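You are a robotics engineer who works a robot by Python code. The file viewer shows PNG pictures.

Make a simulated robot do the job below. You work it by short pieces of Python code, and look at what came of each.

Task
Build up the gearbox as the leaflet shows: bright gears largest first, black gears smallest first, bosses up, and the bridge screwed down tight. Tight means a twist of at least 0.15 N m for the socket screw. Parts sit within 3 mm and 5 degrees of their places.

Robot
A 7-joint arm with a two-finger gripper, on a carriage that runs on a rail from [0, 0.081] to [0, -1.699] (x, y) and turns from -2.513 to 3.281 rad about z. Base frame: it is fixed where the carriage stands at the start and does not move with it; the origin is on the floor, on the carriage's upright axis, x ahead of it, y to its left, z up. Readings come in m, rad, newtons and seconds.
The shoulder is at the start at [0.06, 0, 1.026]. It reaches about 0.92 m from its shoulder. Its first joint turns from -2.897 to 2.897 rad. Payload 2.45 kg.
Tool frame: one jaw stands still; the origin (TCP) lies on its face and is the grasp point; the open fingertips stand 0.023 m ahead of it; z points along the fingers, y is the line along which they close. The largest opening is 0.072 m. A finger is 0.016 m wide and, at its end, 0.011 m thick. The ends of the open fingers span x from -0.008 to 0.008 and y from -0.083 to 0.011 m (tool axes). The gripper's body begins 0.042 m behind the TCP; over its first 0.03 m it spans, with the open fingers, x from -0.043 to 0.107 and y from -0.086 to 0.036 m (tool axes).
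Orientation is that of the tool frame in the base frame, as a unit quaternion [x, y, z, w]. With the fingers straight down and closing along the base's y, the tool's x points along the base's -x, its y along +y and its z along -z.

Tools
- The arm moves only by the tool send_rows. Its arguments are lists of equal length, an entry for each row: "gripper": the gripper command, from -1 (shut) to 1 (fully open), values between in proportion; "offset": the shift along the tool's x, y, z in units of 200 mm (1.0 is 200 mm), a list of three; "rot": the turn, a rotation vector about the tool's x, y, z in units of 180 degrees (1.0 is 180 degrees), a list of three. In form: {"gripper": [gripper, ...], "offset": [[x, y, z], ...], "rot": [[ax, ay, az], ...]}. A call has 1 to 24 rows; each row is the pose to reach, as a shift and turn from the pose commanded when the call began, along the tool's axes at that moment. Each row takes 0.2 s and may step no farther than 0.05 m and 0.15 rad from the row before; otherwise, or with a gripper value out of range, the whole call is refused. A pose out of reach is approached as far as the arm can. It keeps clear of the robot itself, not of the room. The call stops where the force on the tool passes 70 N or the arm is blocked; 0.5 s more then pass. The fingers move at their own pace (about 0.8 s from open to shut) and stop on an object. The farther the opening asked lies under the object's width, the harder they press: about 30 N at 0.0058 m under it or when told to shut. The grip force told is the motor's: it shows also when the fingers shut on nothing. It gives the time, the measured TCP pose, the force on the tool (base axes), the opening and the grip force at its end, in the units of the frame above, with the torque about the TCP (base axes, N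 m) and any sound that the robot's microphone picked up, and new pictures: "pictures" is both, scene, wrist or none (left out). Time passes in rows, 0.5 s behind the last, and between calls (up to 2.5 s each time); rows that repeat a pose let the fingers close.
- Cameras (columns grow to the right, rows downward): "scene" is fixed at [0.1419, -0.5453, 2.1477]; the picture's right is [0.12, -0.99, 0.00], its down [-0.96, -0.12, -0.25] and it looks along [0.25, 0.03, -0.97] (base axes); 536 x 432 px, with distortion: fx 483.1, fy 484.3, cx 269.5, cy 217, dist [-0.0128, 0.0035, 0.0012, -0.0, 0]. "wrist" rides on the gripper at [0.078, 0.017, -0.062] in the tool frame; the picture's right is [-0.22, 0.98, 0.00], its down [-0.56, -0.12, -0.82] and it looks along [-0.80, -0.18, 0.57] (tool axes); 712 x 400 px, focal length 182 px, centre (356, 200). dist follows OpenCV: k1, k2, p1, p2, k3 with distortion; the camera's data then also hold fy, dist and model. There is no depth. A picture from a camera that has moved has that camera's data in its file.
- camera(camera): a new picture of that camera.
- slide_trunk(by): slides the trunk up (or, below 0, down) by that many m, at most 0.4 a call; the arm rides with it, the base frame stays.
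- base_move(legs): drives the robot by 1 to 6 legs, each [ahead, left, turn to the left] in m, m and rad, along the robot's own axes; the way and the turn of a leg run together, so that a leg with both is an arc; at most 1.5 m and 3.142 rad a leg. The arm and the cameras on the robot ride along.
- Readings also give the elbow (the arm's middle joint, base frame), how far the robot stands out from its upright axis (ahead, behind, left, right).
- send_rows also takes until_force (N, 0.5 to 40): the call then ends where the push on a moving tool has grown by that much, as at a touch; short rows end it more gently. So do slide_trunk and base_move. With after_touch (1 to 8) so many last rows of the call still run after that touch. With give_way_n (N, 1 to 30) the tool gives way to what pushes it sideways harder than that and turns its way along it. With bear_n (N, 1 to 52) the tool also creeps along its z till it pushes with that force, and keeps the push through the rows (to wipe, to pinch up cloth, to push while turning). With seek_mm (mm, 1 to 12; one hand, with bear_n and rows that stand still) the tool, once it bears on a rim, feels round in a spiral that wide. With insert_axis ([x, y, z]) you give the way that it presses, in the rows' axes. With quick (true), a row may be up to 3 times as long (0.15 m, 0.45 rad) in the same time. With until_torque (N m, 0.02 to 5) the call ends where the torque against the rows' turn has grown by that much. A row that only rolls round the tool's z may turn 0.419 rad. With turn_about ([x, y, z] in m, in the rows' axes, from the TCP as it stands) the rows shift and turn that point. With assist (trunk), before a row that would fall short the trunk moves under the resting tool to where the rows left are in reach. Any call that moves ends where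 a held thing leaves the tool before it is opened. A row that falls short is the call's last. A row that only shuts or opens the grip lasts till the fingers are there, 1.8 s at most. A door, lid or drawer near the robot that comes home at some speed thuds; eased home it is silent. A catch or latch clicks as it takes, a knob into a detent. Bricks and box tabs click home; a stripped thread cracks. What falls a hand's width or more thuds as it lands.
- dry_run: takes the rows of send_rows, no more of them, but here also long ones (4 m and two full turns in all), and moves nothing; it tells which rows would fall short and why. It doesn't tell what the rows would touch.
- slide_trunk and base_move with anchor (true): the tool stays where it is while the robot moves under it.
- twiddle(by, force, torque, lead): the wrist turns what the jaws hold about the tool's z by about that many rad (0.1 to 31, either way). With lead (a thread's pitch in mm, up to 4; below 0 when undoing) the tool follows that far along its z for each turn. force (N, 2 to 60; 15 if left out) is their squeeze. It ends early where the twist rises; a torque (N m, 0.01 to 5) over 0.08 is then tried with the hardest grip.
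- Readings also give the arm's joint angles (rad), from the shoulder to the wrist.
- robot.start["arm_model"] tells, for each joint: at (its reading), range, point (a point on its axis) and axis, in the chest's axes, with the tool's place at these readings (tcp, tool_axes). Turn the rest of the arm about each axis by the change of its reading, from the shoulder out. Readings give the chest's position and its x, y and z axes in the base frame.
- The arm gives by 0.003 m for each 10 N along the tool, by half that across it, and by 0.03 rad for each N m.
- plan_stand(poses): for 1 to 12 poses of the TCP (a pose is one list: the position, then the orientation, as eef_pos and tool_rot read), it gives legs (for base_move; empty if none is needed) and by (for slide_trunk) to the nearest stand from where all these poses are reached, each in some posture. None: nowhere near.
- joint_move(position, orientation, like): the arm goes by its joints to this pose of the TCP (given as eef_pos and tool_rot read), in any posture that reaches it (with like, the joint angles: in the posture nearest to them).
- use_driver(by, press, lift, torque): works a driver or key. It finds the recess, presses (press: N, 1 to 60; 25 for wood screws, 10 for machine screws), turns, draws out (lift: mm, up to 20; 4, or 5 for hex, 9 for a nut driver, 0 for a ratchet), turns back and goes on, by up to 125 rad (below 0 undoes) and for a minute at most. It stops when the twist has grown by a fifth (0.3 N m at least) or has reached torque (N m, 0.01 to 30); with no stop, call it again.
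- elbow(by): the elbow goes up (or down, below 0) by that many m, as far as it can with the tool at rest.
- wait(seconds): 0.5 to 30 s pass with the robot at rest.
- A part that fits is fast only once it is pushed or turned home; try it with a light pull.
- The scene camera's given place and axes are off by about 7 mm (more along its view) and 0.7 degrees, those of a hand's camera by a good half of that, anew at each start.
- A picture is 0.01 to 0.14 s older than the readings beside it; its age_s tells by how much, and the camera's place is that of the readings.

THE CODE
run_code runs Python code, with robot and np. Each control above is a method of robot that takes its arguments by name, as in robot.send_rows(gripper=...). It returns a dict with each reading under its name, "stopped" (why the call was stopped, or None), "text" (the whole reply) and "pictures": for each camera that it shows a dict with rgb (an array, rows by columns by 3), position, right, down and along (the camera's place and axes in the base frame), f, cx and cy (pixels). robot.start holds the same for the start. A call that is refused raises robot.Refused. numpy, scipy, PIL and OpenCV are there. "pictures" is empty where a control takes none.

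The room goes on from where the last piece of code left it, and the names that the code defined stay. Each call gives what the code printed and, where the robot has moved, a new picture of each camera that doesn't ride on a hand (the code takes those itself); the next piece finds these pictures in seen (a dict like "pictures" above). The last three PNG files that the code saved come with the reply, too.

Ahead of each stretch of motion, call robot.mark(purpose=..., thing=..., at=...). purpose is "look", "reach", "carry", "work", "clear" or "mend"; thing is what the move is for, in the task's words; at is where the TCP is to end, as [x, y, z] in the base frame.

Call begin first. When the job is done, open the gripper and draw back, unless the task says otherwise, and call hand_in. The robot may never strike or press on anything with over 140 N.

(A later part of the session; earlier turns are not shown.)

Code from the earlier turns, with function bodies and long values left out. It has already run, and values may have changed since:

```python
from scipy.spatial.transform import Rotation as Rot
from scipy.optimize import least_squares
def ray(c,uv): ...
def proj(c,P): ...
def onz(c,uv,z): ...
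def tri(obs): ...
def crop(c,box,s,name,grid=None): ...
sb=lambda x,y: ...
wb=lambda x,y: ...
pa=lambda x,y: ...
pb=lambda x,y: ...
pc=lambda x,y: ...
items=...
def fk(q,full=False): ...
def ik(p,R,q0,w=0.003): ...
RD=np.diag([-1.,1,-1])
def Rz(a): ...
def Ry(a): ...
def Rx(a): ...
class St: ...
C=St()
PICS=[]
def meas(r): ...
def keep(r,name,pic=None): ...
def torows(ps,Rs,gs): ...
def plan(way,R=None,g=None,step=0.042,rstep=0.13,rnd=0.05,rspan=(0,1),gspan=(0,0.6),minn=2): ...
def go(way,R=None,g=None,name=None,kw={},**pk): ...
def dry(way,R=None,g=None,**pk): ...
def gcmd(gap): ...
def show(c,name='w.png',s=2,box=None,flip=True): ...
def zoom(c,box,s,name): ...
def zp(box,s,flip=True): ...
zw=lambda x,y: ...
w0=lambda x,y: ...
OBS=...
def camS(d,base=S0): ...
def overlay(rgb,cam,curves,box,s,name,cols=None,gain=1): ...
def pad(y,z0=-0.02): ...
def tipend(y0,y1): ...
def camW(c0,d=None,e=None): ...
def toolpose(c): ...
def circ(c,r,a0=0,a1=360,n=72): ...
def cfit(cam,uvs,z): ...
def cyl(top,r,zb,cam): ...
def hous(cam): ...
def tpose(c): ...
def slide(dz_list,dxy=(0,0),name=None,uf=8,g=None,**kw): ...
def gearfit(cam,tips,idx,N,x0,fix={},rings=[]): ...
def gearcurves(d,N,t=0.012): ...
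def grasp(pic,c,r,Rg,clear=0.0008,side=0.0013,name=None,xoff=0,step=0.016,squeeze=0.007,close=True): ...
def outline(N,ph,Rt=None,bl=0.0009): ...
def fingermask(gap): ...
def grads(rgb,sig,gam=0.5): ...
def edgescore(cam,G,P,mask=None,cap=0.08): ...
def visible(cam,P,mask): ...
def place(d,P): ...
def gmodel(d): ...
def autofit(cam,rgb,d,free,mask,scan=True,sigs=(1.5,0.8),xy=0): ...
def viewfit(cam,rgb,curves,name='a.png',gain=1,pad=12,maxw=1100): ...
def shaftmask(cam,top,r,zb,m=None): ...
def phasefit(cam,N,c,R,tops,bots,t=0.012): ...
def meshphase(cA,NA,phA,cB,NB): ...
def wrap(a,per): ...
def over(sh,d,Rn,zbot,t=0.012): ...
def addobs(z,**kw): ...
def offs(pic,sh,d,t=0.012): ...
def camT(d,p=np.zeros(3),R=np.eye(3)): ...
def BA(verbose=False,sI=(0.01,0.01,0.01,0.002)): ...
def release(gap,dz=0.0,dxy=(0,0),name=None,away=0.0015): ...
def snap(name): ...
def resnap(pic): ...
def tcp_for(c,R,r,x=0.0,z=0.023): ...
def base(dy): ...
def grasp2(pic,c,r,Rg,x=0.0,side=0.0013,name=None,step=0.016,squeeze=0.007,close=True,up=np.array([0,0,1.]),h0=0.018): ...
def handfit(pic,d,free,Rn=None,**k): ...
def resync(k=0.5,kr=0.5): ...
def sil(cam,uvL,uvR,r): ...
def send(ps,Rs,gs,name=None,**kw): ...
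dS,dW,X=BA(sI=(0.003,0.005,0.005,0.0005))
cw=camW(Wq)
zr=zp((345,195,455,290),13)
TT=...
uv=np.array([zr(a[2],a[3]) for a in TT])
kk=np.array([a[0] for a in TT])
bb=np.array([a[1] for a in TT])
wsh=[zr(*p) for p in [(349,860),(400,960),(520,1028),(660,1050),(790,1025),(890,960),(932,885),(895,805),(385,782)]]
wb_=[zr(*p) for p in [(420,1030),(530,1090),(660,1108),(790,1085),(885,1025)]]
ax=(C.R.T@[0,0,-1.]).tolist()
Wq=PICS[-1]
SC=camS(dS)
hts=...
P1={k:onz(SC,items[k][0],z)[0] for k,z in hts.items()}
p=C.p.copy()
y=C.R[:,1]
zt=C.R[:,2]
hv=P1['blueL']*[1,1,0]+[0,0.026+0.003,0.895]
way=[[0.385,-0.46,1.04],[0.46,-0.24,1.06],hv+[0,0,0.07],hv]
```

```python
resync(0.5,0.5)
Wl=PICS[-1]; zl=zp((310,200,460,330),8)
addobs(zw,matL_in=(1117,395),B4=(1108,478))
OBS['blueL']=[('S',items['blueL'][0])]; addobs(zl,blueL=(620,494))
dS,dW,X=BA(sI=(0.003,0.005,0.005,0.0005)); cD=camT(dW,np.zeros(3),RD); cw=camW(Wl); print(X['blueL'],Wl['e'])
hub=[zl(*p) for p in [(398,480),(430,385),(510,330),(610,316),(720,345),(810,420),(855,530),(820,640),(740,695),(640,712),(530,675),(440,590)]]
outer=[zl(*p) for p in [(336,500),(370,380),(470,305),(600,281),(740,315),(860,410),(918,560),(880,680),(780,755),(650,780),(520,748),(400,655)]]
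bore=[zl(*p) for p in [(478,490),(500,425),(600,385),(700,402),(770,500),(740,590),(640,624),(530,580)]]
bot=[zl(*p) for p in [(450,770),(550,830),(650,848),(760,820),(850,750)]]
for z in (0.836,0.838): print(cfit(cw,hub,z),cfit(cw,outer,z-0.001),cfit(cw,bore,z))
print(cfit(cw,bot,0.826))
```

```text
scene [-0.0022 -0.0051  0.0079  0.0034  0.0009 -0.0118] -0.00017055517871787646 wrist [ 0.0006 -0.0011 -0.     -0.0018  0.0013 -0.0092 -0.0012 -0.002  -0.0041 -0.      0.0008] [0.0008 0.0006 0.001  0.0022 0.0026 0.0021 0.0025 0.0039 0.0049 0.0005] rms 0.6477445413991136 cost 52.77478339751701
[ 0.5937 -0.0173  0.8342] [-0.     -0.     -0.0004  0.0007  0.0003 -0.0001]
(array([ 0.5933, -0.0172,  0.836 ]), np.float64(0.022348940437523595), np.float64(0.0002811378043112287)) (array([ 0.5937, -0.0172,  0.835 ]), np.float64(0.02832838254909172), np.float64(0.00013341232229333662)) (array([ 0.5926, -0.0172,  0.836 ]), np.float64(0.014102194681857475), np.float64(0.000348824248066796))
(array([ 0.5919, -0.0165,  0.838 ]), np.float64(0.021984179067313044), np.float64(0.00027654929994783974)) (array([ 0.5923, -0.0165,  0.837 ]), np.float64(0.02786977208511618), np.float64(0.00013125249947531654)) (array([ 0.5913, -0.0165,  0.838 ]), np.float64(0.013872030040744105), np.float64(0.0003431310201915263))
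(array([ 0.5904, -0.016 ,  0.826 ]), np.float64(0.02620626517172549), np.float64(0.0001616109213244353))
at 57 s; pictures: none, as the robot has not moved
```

```python
r=grasp2(Wl,[0.5926,-0.0168,0.8277],0.028,RD,side=0.0016,name='bl2',h0=0.025,step=0.018,squeeze=0.009)
Wq=PICS[-1]
cam,dC=handfit(Wq,dict(x=0,y=-0.028,z=-0.0135,hb=0,rb=.022,ph=0),['x','y','z'],xy=1)
viewfit(cam,Wq['rgb'],gmodel(dC)+[place(dC,circ([0,0,-.001],.028)),place(dC,circ([0,0,-.011],.027))],pad=20)
```

```text
bl2 stop None pos [0.5945 0.0111 0.8509] err mm [ 1.3 -0.4  0.6] rot err deg [0.11 0.11 0.34] F [-0.5, -0.4, 1.1] T [-0.11, -0.04, 0.01] gap 0.0525 grip 27.7 q [-0.435, 0.944, 0.099, 1.41, -0.354, 0.925, 0.326] []
Traceback (most recent call last):
  File "code38", line 17, in handfit
    d=autofit(cam,pic['rgb'],d,free,fingermask(pic['gap']),**k); return cam,d
  File "code26", line 54, in autofit
    n=len(free); r=minimize(lambda v:-sc(un(v),vis),np.zeros(n),method='Nelder-Mead',options=dict(initial_simplex=np.r_[np.zeros((1,n)),np.eye(n)*0.5],xatol=0.01,fatol=1e-3,maxiter=600))
                   ~~~~~~~~^^^^^^^^^^^^^^^^^^^^^^^^^^^^^^^^^^^^^^^^^^^^^^^^^^^^^^^^^^^^^^^^^^^^^^^^^^^^^^^^^^^^^^^^^^^^^^^^^^^^^^^^^^^^^^^^^^^^^^^^^^^^^^^^^^^^^^^^^^^^^^^^^^^^^^^^^^^^^^^
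  File "code26", line 54, in <lambda>
    n=len(free); r=minimize(lambda v:-sc(un(v),vis),np.zeros(n),method='Nelder-Mead',options=dict(initial_simplex=np.r_[np.zeros((1,n)),np.eye(n)*0.5],xatol=0.01,fatol=1e-3,maxiter=600))
                                         ~~^^^
  File "code26", line 53, in <lambda>
    un=lambda v:{**d,**{k:d[k]+x*SC[k] for k,x in zip(free,v)}}
                                 ~~^^^
KeyError: 'x'
at 60 s; pictures: scene
```

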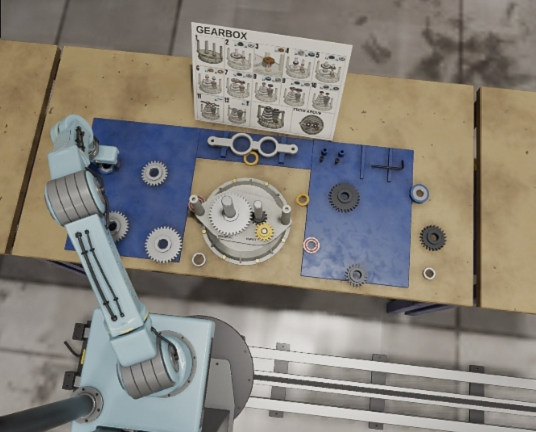

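```python
SCAM=camS(dS); SC=dict(x=.001,y=.001,z=.001,ax=.02,ay=.02,ph=.02,R=.001,hb=.001,rb=.001,ri=.001)
cam,dC=handfit(Wq,dict(x=0,y=-0.027,z=-0.0135,hb=0,rb=.022,ph=0),['x','y','z'],xy=1)
zq=viewfit(cam,Wq['rgb'],gmodel(dC)+[place(dC,circ([0,0,-.001],.028)),place(dC,circ([0,0,-.011],.027))],pad=20,gain=1.4)
```

```text
{'x': -0.0041, 'y': -0.0267, 'z': -0.0126, 'hb': 0.0, 'rb': 0.022, 'ph': 0.0}
a.png (331, 177, 467, 293) 7
at 60 s; pictures: a.png
```

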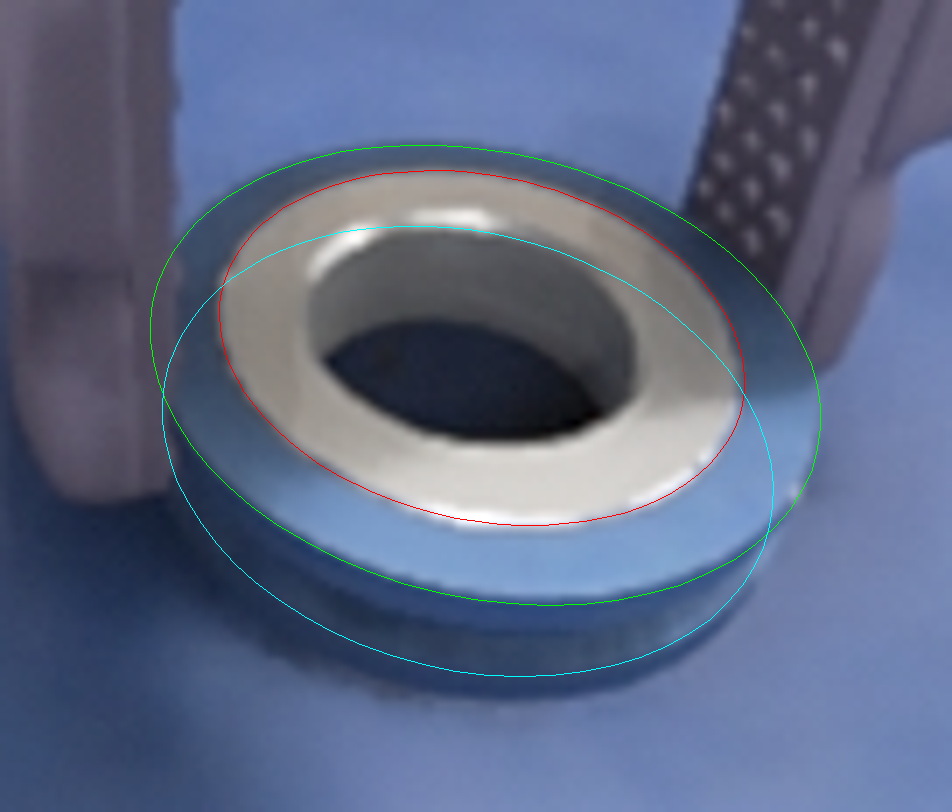

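```python
old=Wq['rgb']; resnap(Wq)
cam,dC2=handfit(Wq,dC,['x','y','z'],scan=False)
cam,dC3=handfit(Wq,dC,['x','y','z','ax','ay'],scan=False)
print(np.abs(old.astype(float)-Wq['rgb']).mean())
o_=[zq(*p) for p in [(420,148),(300,165),(200,235),(560,165),(680,230),(780,320),(822,420),(795,510),(700,575),(560,600),(420,580),(280,515),(190,430)]]
print(cfit(cam,o_,dC['z']-0.001))
for h in (0.012,0.013,0.014): print(cfit(cam,[zq(*p) for p in [(330,660),(420,690),(520,700),(630,685),(720,635)]],dC['z']-h), cfit(cam,[zq(*p) for p in [(335,350),(380,326),(440,319),(510,332),(570,368),(600,405)]],dC['z']-h))
```

```text
{'x': -0.0041, 'y': -0.0267, 'z': -0.0126, 'hb': 0.0, 'rb': 0.022, 'ph': 0.0}
Traceback (most recent call last):
  File "code38", line 17, in handfit
    d=autofit(cam,pic['rgb'],d,free,fingermask(pic['gap']),**k); return cam,d
  File "code26", line 54, in autofit
    n=len(free); r=minimize(lambda v:-sc(un(v),vis),np.zeros(n),method='Nelder-Mead',options=dict(initial_simplex=np.r_[np.zeros((1,n)),np.eye(n)*0.5],xatol=0.01,fatol=1e-3,maxiter=600))
                   ~~~~~~~~^^^^^^^^^^^^^^^^^^^^^^^^^^^^^^^^^^^^^^^^^^^^^^^^^^^^^^^^^^^^^^^^^^^^^^^^^^^^^^^^^^^^^^^^^^^^^^^^^^^^^^^^^^^^^^^^^^^^^^^^^^^^^^^^^^^^^^^^^^^^^^^^^^^^^^^^^^^^^^^
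  File "code26", line 54, in <lambda>
    n=len(free); r=minimize(lambda v:-sc(un(v),vis),np.zeros(n),method='Nelder-Mead',options=dict(initial_simplex=np.r_[np.zeros((1,n)),np.eye(n)*0.5],xatol=0.01,fatol=1e-3,maxiter=600))
                                         ~~^^^
  File "code26", line 53, in <lambda>
    un=lambda v:{**d,**{k:d[k]+x*SC[k] for k,x in zip(free,v)}}
                          ~^^^
KeyError: 'ax'
at 60 s; pictures: none, as the robot has not moved
```

```python
cam,dC3=handfit(Wq,{**dC,'ax':0,'ay':0},['x','y','z','ax','ay'],scan=False)
o_=[zq(*p) for p in [(420,148),(300,165),(200,235),(560,165),(680,230),(780,320),(822,420),(795,510),(700,575),(560,600),(420,580),(280,515),(190,430)]]
print(cfit(cam,o_,dC['z']-0.001))
for h in (0.012,0.013,0.014): print(cfit(cam,[zq(*p) for p in [(330,660),(420,690),(520,700),(630,685),(720,635)]],dC['z']-h), cfit(cam,[zq(*p) for p in [(335,350),(380,326),(440,319),(510,332),(570,368),(600,405)]],dC['z']-h))
SHL=np.array([0.4702,-0.4012,1.006]); SHR=np.array([0.4705,-0.4792,1.006])
tg=over(SHL,dict(x=-0.0043,y=-0.0264,z=-0.0125),RD,1.006+0.008,t=0.013)
robot.mark(purpose='carry',thing='blue collar for the output shaft',at=[float(tg[0]),float(tg[1]),0.969])
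r=go([C.p+[0,0,0.11],[0.51,-0.25,1.06],tg+[0,0,0.018],tg],RD,rnd=0.05,name='bl3')
Wc=PICS[-1]; cw=camW(Wc)
cam,dC=handfit(Wc,{**dC,'ax':0,'ay':0},['x','y','z'],scan=False)
overlay(Wc['rgb'],cw,hous(cw),(150,150,600,400),3,'a.png')
```

```text
{'x': -0.0035, 'y': -0.027, 'z': -0.0132, 'hb': 0.0, 'rb': 0.022, 'ph': 0.0, 'ax': 0.0122, 'ay': -0.0191}
(array([-0.0043, -0.0269, -0.0136]), np.float64(0.027426391695763778), np.float64(0.0004804024533890478))
(array([-0.0035, -0.0262, -0.0246]), np.float64(0.028741823521056177), np.float64(4.162551773984152e-05)) (array([-0.0045, -0.0267, -0.0246]), np.float64(0.013734228445517969), np.float64(6.058436088259083e-05))
(array([-0.0027, -0.0267, -0.0256]), np.float64(0.029073652602251747), np.float64(4.2106091190436976e-05)) (array([-0.0037, -0.0272, -0.0256]), np.float64(0.013892792372496196), np.float64(6.128381729641032e-05))
(array([-0.0018, -0.0272, -0.0266]), np.float64(0.029405481683447535), np.float64(4.2586664641034214e-05)) (array([-0.0028, -0.0277, -0.0266]), np.float64(0.014051356299474085), np.float64(6.198327371022188e-05))
bl3 stop None pos [ 0.4758 -0.3737  1.0403] err mm [1.3 1.1 0.8] rot err deg [0.23 0.11 0.23] F [-0.5, 0.4, -0.8] T [0.01, -0.04, 0.0] gap 0.0525 grip 27.2 q [0.236, 0.297, 0.005, 1.979, -0.269, 1.016, -0.501] []
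{'x': -0.0039, 'y': -0.0268, 'z': -0.0128, 'hb': 0.0, 'rb': 0.022, 'ph': 0.0, 'ax': 0.0, 'ay': 0.0}
at 63 s; pictures: scene, a.png
```

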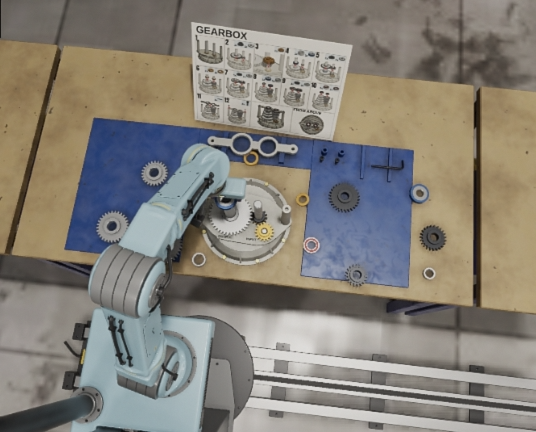

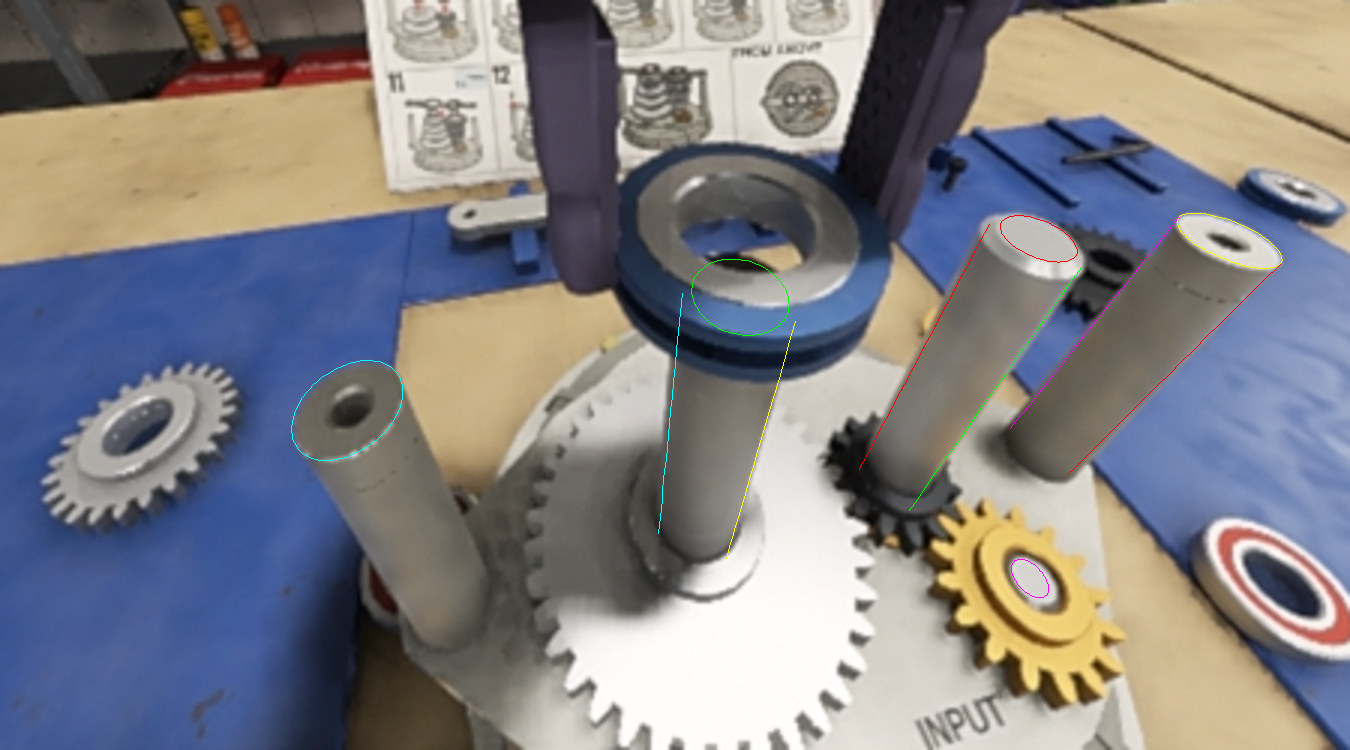

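```python
zh=zp((150,150,600,400),3)
addobs(zh,postL=(349,406),postR=(1228,240),shR=(1036,238),pin=(1031,577),matL_in=(402,307),B4=(136,424),redR=(1280,584),brL=(470,214),matR_fr=(1104,116))
def upd():
    global dS,dW,X,cD,SHL,SHR
    dS,dW,X=BA(sI=(0.003,0.005,0.005,0.0005)); cD=camT(dW,np.zeros(3),RD)
    m=(X['shL']+X['shR'])/2; u=X['postL']-X['postR']; u[2]=0; u/=np.linalg.norm(u)
    SHL=m+u*0.039; SHR=m-u*0.039; print({k:X[k] for k in ['shR','shL','postL','postR']},SHL,SHR)
upd()
cam,dC=handfit(Wc,dC,['x','y','z'],scan=False)
o=offs(Wc,SHL,dC,0.013)
assert np.abs(o[:2]).max()<0.003
def thread(o,name,zend=0.969,uf=12):
    D=C.p[2]-zend; h=max(-o[2],0.002)
    dz=[h*0.45,h-0.001,h+0.002,h+0.005,h+0.009,h+0.016]
    dz=[x for x in dz if x<D-0.002]
    while dz[-1]+0.02<D: dz.append(dz[-1]+0.015)
    dz.append(D)
    return slide(dz,dxy=o[:2],name=name,uf=uf)
r=thread(o,'bl4')
show(PICS[-1])
```

```text
scene [-0.0015 -0.0054  0.0081  0.0036  0.0014 -0.0117] -0.00016230937235592154 wrist [ 0.0006 -0.0011  0.     -0.0014  0.0016 -0.0095 -0.001  -0.0021 -0.0041 -0.0001  0.0008] [0.0008 0.0006 0.001  0.0022 0.0026 0.0019 0.0024 0.0039 0.0049 0.0005] rms 0.6536298209036046 cost 57.258317569753984
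{'shR': array([ 0.4704, -0.4795,  1.0062]), 'shL': array([ 0.469 , -0.4012,  1.0065]), 'postL': array([ 0.4708, -0.3151,  0.99  ]), 'postR': array([ 0.4702, -0.5516,  0.9909])} [ 0.4698 -0.4013  1.0063] [ 0.4696 -0.4793  1.0063]
{'x': -0.0038, 'y': -0.0269, 'z': -0.0128, 'hb': 0.0, 'rb': 0.022, 'ph': 0.0, 'ax': 0.0, 'ay': 0.0}
part underside [ 0.4716 -0.4007  1.014 ] shaft [ 0.4698 -0.4013  1.0063] shift mm [-1.8 -0.7 -7.7] e [-0.0001  0.0002 -0.0001 -0.0005 -0.0002  0.0008]
bl4 stop None pos [ 0.4751 -0.3742  0.9696] err mm [2.4 1.3 0.6] rot err deg [0.23 0.11 0.23] F [0.7, 3.1, -2.8] T [0.12, 0.01, -0.03] gap 0.0523 grip 26.5 q [0.239, 0.407, 0.005, 2.068, -0.201, 0.78, -0.436] []
at 66 s; pictures: scene, w.png
```

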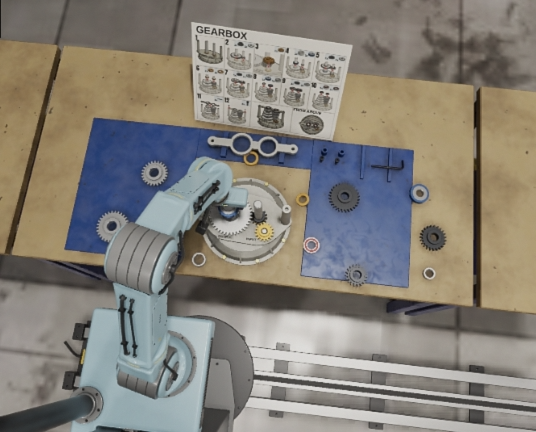

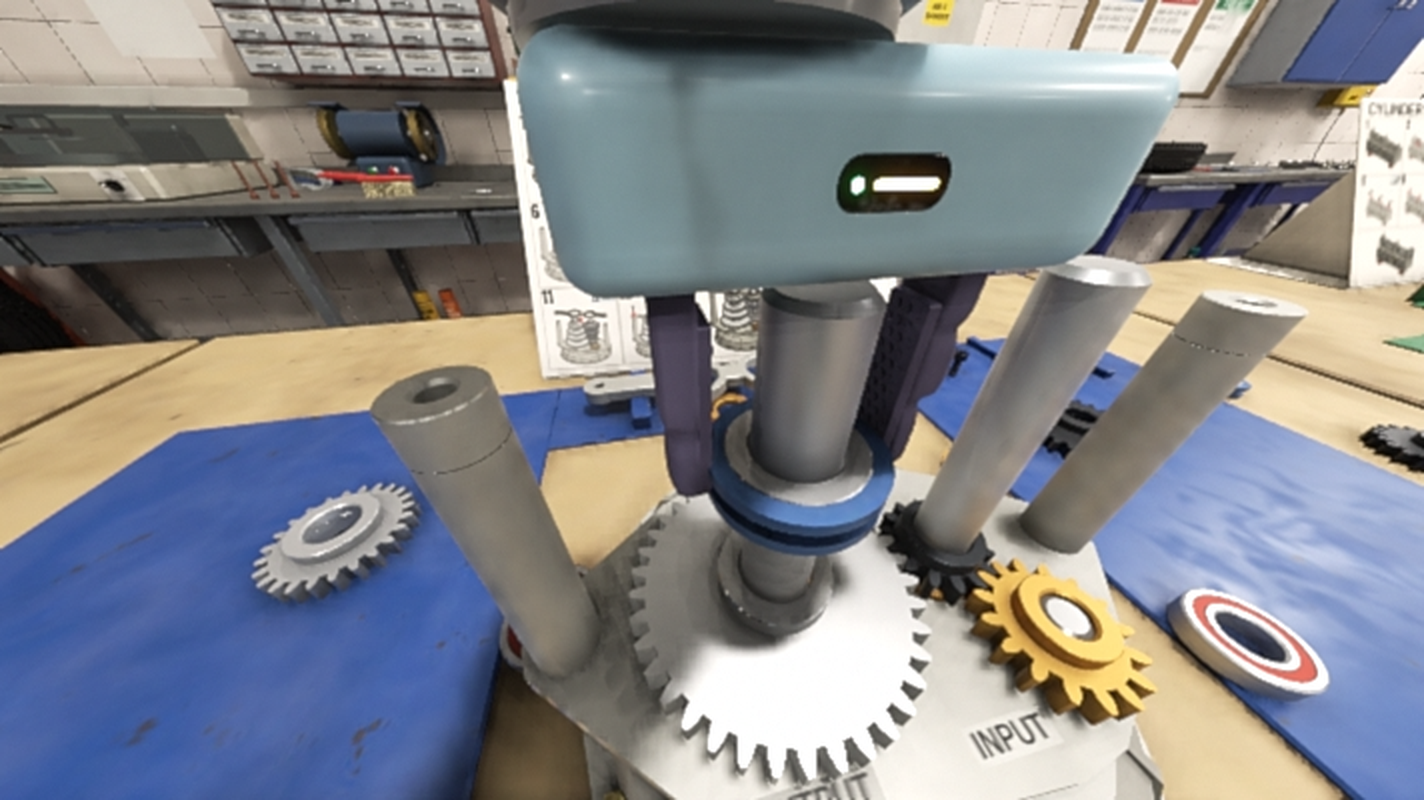

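```python
robot.mark(purpose='clear',thing='blue collar for the output shaft',at=[0.473,-0.372,1.046])
r=release(0.064,dz=0.0015,dxy=(0,0.0005),name='bl5',away=0.002)
Wr=PICS[-1]; cw=camW(Wr)
zq=viewfit(cw,Wr['rgb'],[circ(SHL*[1,1,0]+[0,0,.905],.022),circ(SHL*[1,1,0]+[0,0,.904],.028),circ(SHL*[1,1,0]+[0,0,.892],.028,90,270)],name='b.png',pad=30)
r=go([C.p+[0,0,0.078]],step=0.035)
hv=np.array([0.376,-0.9603+0.017+0.003,0.895])
robot.mark(purpose='reach',thing='steel spacer for the input shaft',at=[float(hv[0]),float(hv[1]),0.847])
r=base(-0.24)
r=go([[0.40,-0.86,1.0],hv+[0,0,0.04],hv],RD,g=gcmd(0.046),name='sr1')
zoom(PICS[-1],(310,200,460,330),8,'a.png'); show(PICS[-1])
```

```text
bl5 stop None pos [ 0.4742 -0.3751  0.9659] err mm [ 1.5 -2.1 -1.6] rot err deg [-0.11  0.11  0.23] F [-0.6, 0.5, -0.5] T [0.01, 0.03, 0.02] gap 0.0634 grip 0.0 q [0.23, 0.41, 0.0, 2.073, -0.204, 0.764, -0.421] []
[]
b.png (323, 212, 458, 348) 6
None stop None pos [ 0.4741 -0.3734  1.0461] err mm [ 1.4 -0.4  0.6] rot err deg [-0.23  0.11  0.34] F [0.1, -0.2, 1.1] T [0.0, 0.01, 0.0] gap 0.0634 grip 0.0 q [0.227, 0.283, -0.002, 1.977, -0.283, 1.028, -0.497] []
base moved [ 0.0004 -0.2441  0.0004] [ 0.0001 -0.2433  0.0001] [0.0015, -0.525, 0.004] None [0.0008, -0.5226, 1.026]
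sr1 stop None pos [ 0.3789 -0.9416  0.8965] err mm [ 2.9 -1.3  1.5] rot err deg [-0.57  0.    0.57] F [-0.5, -0.1, 0.1] T [0.0, 0.0, 0.0] gap 0.0456 grip 0.0 q [0.869, 0.71, -0.079, 1.765, -0.126, 0.771, -1.19] []
at 73 s; pictures: scene, b.png, a.png, w.png
```

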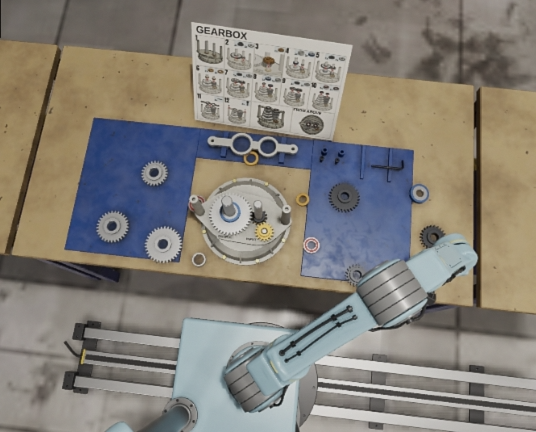

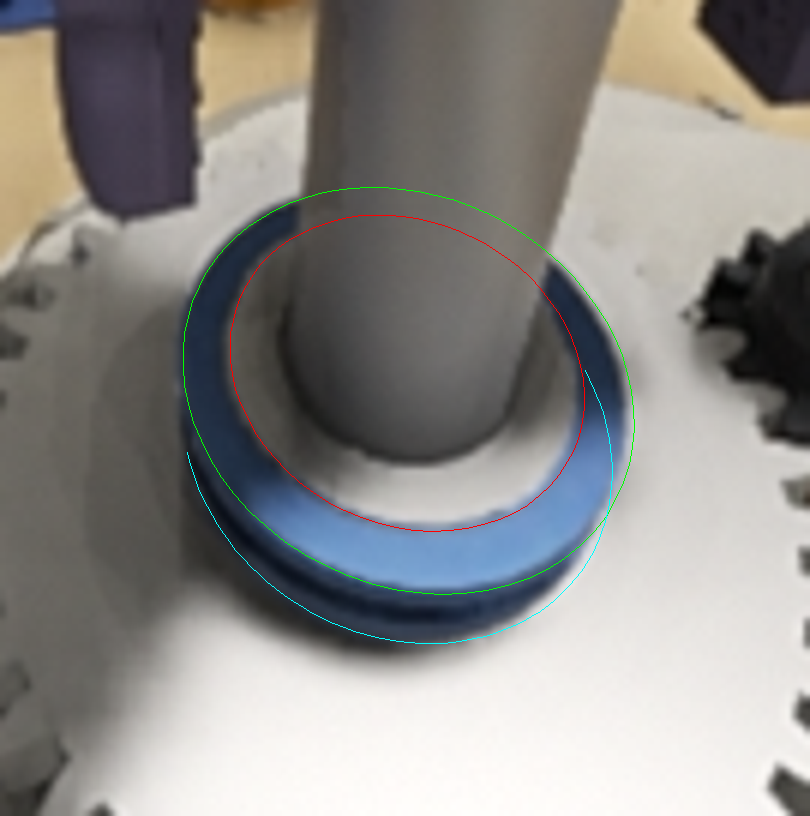

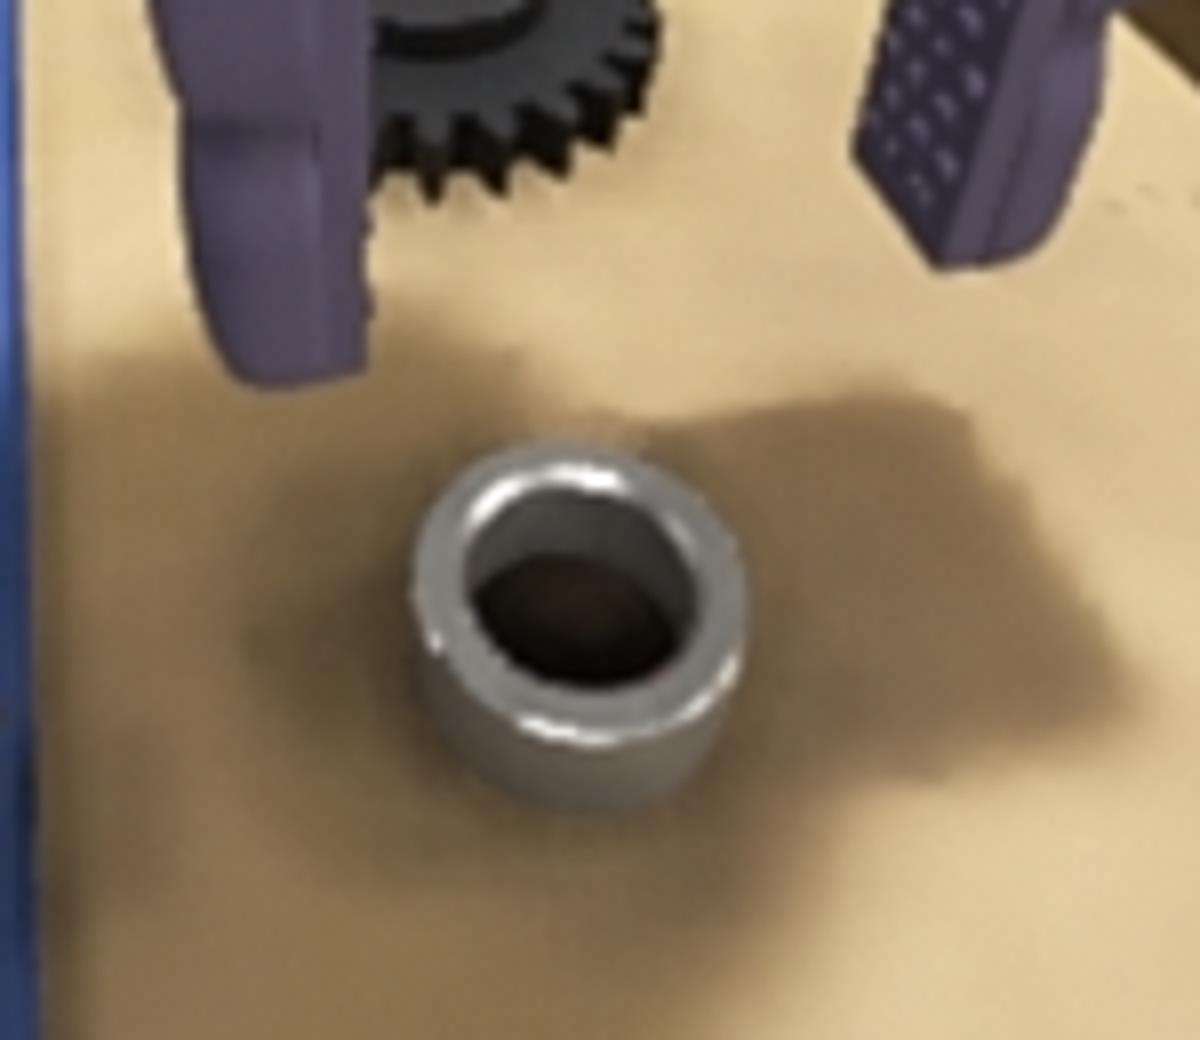

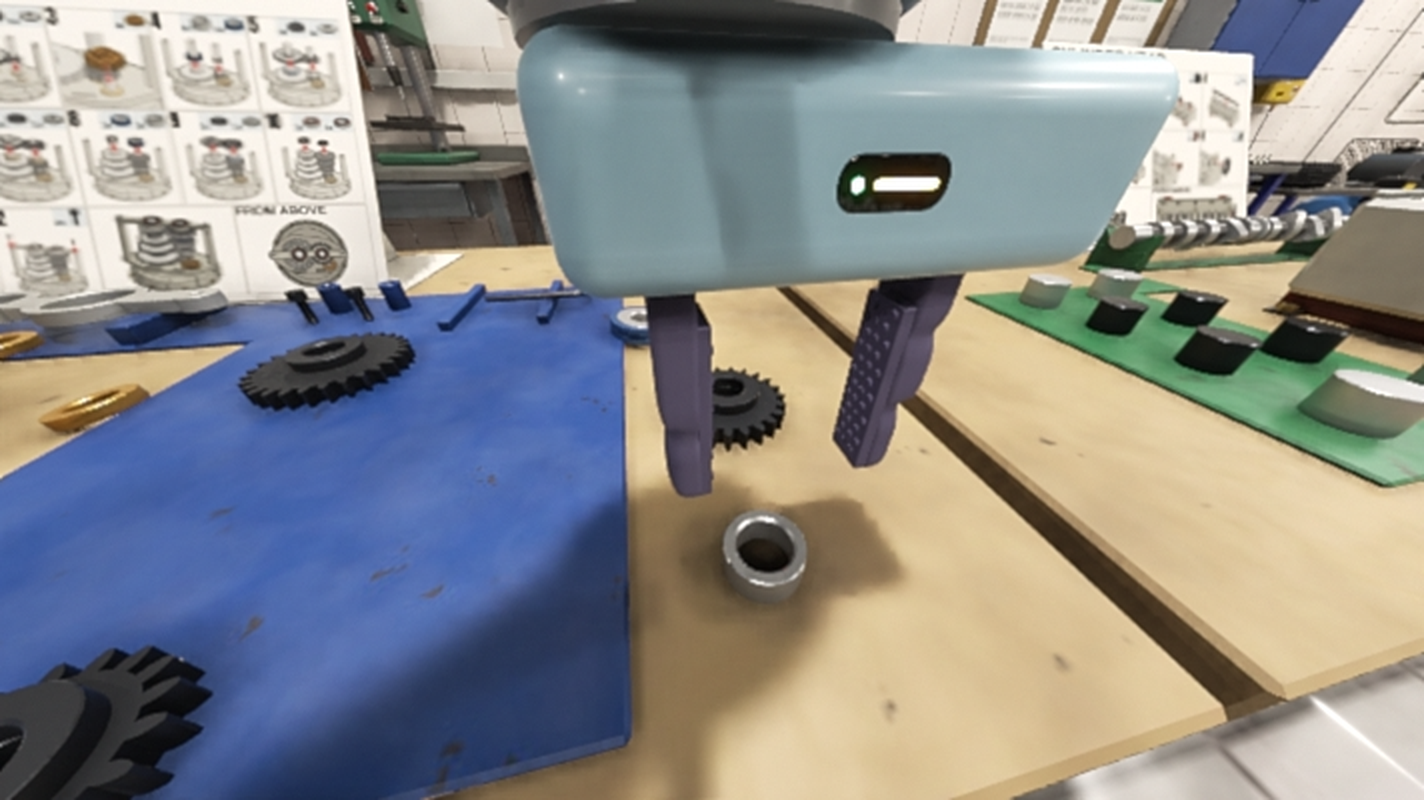

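```python
resync(0.65,0.65)
Wl=PICS[-1]
addobs(zw,matR_nr=(630,737),K4=(328,349),matR_fr=(622,296)); addobs(zl,steelR=(581,584))
upd(); cw=camW(Wl); print(X['steelR'],Wl['e'])
outer=[zl(*p) for p in [(413,585),(440,500),(510,448),(580,437),(660,460),(725,525),(748,610),(725,690),(660,737),(590,747),(510,722),(440,655)]]
bot=[zl(*p) for p in [(440,735),(500,792),(580,816),(660,796),(715,735)]]
for z in (0.833,0.835,0.837): print(cfit(cw,outer,z),cfit(cw,bot,z-0.013))
```

```text
scene [-0.0019 -0.0057  0.0132  0.0036  0.0022 -0.011 ] -0.00019307110973895727 wrist [ 0.0011 -0.0009 -0.0008 -0.0052  0.0012 -0.0109 -0.0015  0.0023 -0.0033 -0.      0.001 ] [0.0008 0.0006 0.001  0.002  0.0025 0.0014 0.0024 0.0036 0.0046 0.0004] rms 0.9654653657110955 cost 75.35692275329612
{'shR': array([ 0.4702, -0.4793,  1.0065]), 'shL': array([ 0.4686, -0.4007,  1.0071]), 'postL': array([ 0.4701, -0.3145,  0.9909]), 'postR': array([ 0.4702, -0.5517,  0.9907])} [ 0.4694 -0.401   1.0068] [ 0.4694 -0.479   1.0068]
[ 0.3762 -0.9629  0.8318] [ 0.0001  0.0004  0.001   0.     -0.001   0.0002]
(array([ 0.3761, -0.9628,  0.833 ]), np.float64(0.01633394388069072), np.float64(0.00028736862825609887)) (array([ 0.3756, -0.9624,  0.82  ]), np.float64(0.015619993009291419), np.float64(4.486875544098775e-05))
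(array([ 0.3749, -0.9622,  0.835 ]), np.float64(0.016076471526477717), np.float64(0.0002828388295875677)) (array([ 0.3745, -0.9619,  0.822 ]), np.float64(0.015396657554324457), np.float64(4.4227219692283966e-05))
(array([ 0.3737, -0.9616,  0.837 ]), np.float64(0.01581899917227001), np.float64(0.00027830903091906805)) (array([ 0.3734, -0.9613,  0.824 ]), np.float64(0.01517332209941853), np.float64(4.358568394346775e-05))
at 73 s; pictures: none, as the robot has not moved
```

```python
def resid(th=0.7):
    for k in OBS:
        rr=[(i,np.round(proj(camS(dS) if i=='S' else camW(PICS[i]),X[k])[0]-uv,1).tolist()) for i,uv in OBS[k]]
        rr=[x for x in rr if np.abs(x[1]).max()>th]
        if rr: print(k,X[k],rr)
resid()
overlay(Wl['rgb'],camW(Wl),[X[k][None] for k in ['matR_nr','K4','matR_fr','blueR']],(110,130,340,390),4,'a.png')
```

```text
matR_fr [ 0.7382 -0.9087  0.8222] [(29, [-0.2, 4.6])]
at 73 s; pictures: a.png
```

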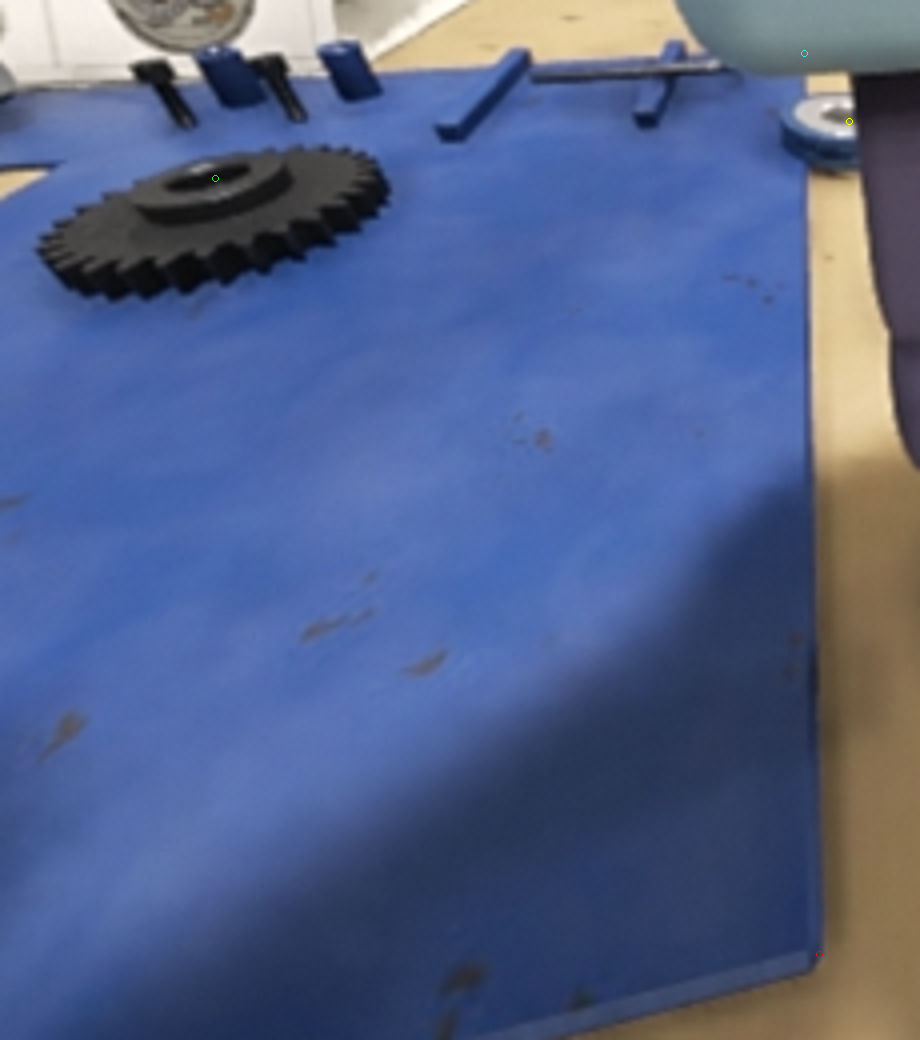

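```python
OBS['matR_fr']=[o for o in OBS['matR_fr'] if o[0]!=29]
OBS['K4']=[o for o in OBS['K4'] if o[0]!=29]; addobs(zp((110,130,340,390),4),K4=(209,177))
upd(); resid(); cw=camW(Wl); print(X['steelR'],Wl['e'])
c,rr,_=cfit(cw,outer,0.8343); print(c,rr)
r=grasp2(Wl,[c[0],c[1],0.8235],0.016,RD,side=0.0014,name='sr2',h0=0.025,step=0.018,squeeze=0.008)
Wq=PICS[-1]
cam,dC=handfit(Wq,dict(x=0,y=-0.016,z=-0.0125,hb=0,rb=.016,ph=0),['x','y','z'],xy=1)
zq=viewfit(cam,Wq['rgb'],gmodel(dC)+[place(dC,circ([0,0,-.013],.016))],pad=20,gain=1.4)
```

```text
scene [-0.0018 -0.005   0.0128  0.0032  0.0023 -0.0114] -0.00019169465743040836 wrist [ 0.001  -0.0009 -0.0007 -0.0046  0.0015 -0.0103 -0.0017  0.0015 -0.0036  0.0001  0.0009] [0.0008 0.0006 0.001  0.0019 0.0025 0.0014 0.0024 0.0035 0.0047 0.0005] rms 0.6673092286572939 cost 61.42454276065234
{'shR': array([ 0.4702, -0.4793,  1.0064]), 'shL': array([ 0.4687, -0.4008,  1.007 ]), 'postL': array([ 0.4703, -0.3146,  0.9908]), 'postR': array([ 0.4701, -0.5517,  0.9908])} [ 0.4695 -0.4011  1.0067] [ 0.4694 -0.4791  1.0067]
[ 0.376  -0.9628  0.832 ] [ 0.0001  0.0003  0.0006  0.0003 -0.0002  0.0001]
[ 0.3751 -0.9624  0.8343] 0.01610539703448963
sr2 stop None pos [ 0.3758 -0.9456  0.8457] err mm [1.4 0.5 0.1] rot err deg [0.   0.11 0.  ] F [-0.1, -1.0, 0.1] T [0.0, 0.0, -0.03] gap 0.031 grip 29.5 q [0.89, 0.805, -0.065, 1.759, -0.091, 0.674, -1.175] []
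{'x': -0.0007, 'y': -0.0157, 'z': -0.0139, 'hb': 0.0, 'rb': 0.016, 'ph': 0.0}
a.png (333, 186, 425, 277) 9
at 75 s; pictures: scene, a.png
```

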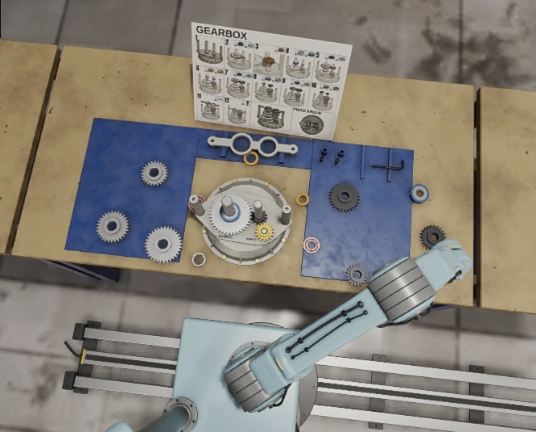

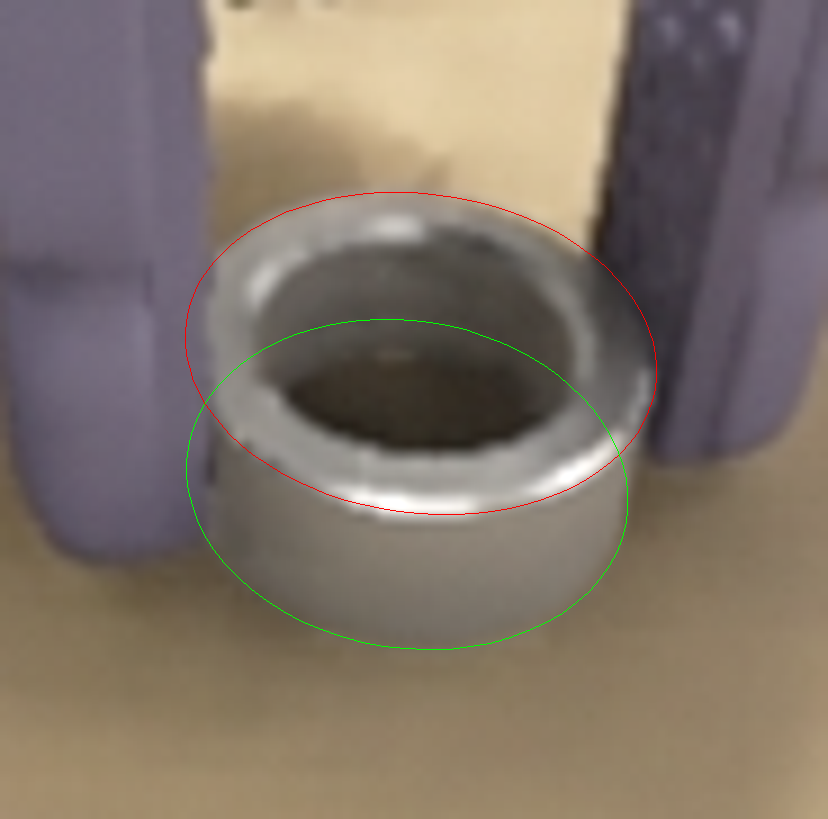

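```python
dC=dict(x=-0.0013,y=-0.0156,z=-0.0133,hb=0,rb=.0158,ph=0)
tg=over(SHR,dC,RD,1.006+0.008,t=0.013)
robot.mark(purpose='carry',thing='steel spacer for the input shaft',at=[float(tg[0]),float(tg[1]),0.969])
r=go([C.p+[0,0,0.11],[0.44,-0.62,1.06],tg+[0,0,0.018],tg],RD,rnd=0.05,name='sr3')
Wc=PICS[-1]; cw=camW(Wc)
cam,dC=handfit(Wc,dC,['x','y','z'],scan=False)
overlay(Wc['rgb'],cw,hous(cw),(100,150,550,400),3,'a.png')
```

```text
sr3 stop None pos [ 0.4705 -0.4639  1.0426] err mm [-0.2 -0.4  2.3] rot err deg [0.11 0.11 0.  ] F [1.1, 0.0, -0.5] T [-0.01, 0.02, 0.04] gap 0.031 grip 29.3 q [-0.031, 0.272, 0.127, 2.011, -0.312, 1.009, -0.082] []
{'x': -0.0025, 'y': -0.0149, 'z': -0.0119, 'hb': 0.0, 'rb': 0.0158, 'ph': 0.0}
at 79 s; pictures: scene, a.png
```

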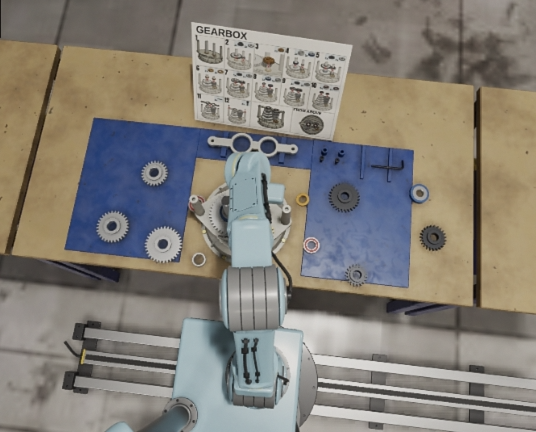

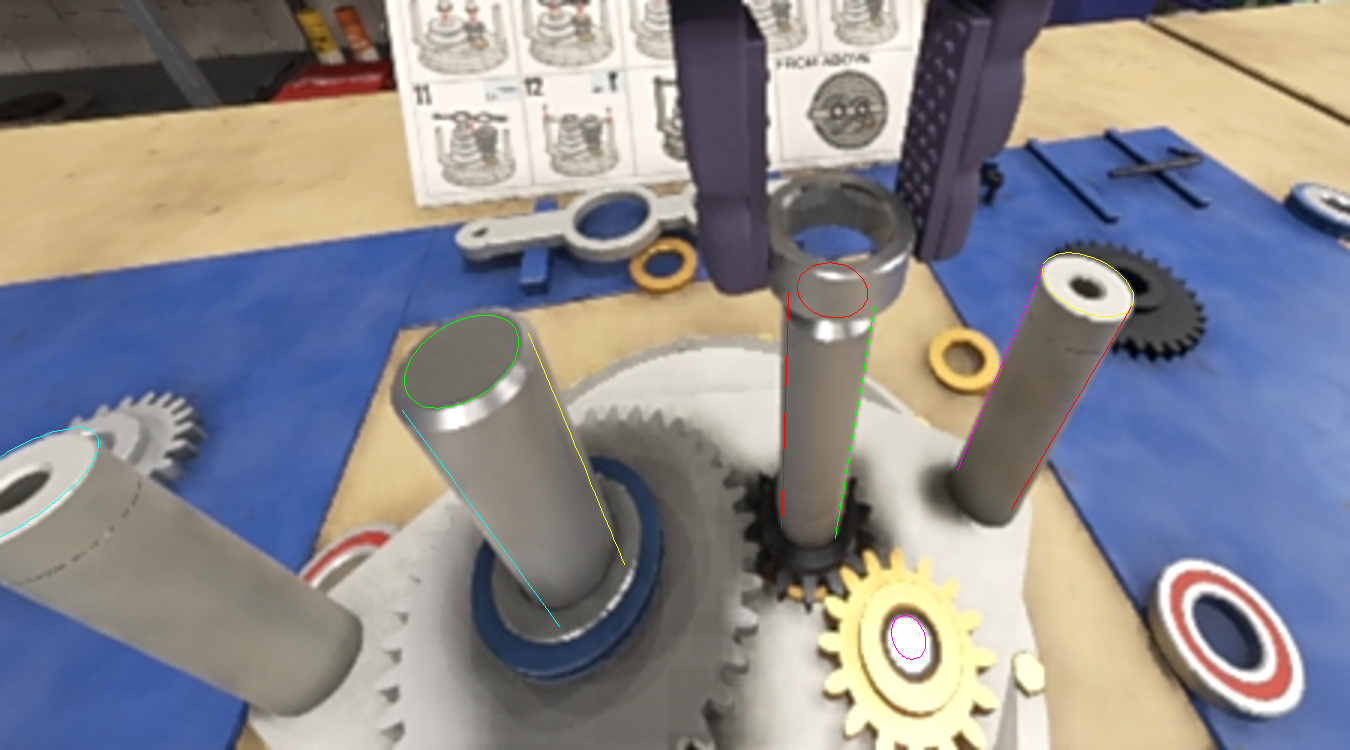

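```python
zh=zp((100,150,550,400),3)
addobs(zh,postL=(22,489),postR=(1087,287),shL=(462,359),pin=(909,636),matL_in=(399,329),redR=(1228,631),brL=(480,233),matR_fr=(1166,126),brassL=(664,263),brassR=(964,357),bolt4=(1030,673))
upd(); resid()
cam,d2=handfit(Wc,dC,['x','y','z'],scan=False)
zq=viewfit(cam,Wc['rgb'],gmodel(d2)+[place(d2,circ([0,0,-.013],.0158))],pad=14,gain=1.2,name='b.png')
dC.update(x=(d2['x']-0.0003)/2,y=-0.0156,z=(d2['z']-0.0142)/2)
o=offs(Wc,SHR,dC,0.013)
assert np.abs(o[:2]).max()<0.003
r=thread(o,'sr4')
zoom(PICS[-1],(280,130,500,330),5,'a.png')
```

```text
scene [-0.0016 -0.0047  0.0128  0.003   0.0025 -0.0115] -0.00018654526652838157 wrist [ 0.0011 -0.0009 -0.0008 -0.0047  0.0015 -0.0102 -0.0014  0.0014 -0.0035  0.0001  0.001 ] [0.0008 0.0006 0.001  0.0018 0.0025 0.0014 0.0023 0.0034 0.0046 0.0005] rms 0.6899182026615959 cost 69.28690219658938
{'shR': array([ 0.47  , -0.4793,  1.0065]), 'shL': array([ 0.4691, -0.4005,  1.0068]), 'postL': array([ 0.4703, -0.3145,  0.9904]), 'postR': array([ 0.4699, -0.5516,  0.9908])} [ 0.4696 -0.4009  1.0066] [ 0.4695 -0.4789  1.0066]
shL [ 0.4691 -0.4005  1.0068] [(1, [0.8, -0.1])]
pin [ 0.4305 -0.4984  0.8913] [(11, [0.1, 0.8]), (31, [0.0, -1.0])]
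{'x': -0.0073, 'y': -0.0128, 'z': -0.006, 'hb': 0.0, 'rb': 0.0158, 'ph': 0.0}
b.png (336, 190, 421, 273) 10
part underside [ 0.4673 -0.4791  1.0194] shaft [ 0.4695 -0.4789  1.0066] shift mm [  2.2   0.2 -12.8] e [ 0.0003 -0.0001  0.0005  0.0004 -0.0007  0.0003]
sr4 stop stopped in row 6: the force on the tool changed by as much as was asked; the commanded pose now lies on the row's line, as far along as the tool got pos [ 0.4754 -0.4641  1.0285] err mm [ 2.5 -0.8 59.5] rot err deg [0.11 0.11 0.  ] F [-0.9, 0.4, -1.1] T [0.04, -0.02, 0.03] gap 0.031 grip 29.3 q [-0.033, 0.297, 0.126, 2.021, -0.302, 0.967, -0.07] ["stopped in row 6: the force on the tool changed by as much as was asked; the commanded pose now lies on the row's line, as far along as the tool got"]
at 81 s; pictures: scene, b.png, a.png
```

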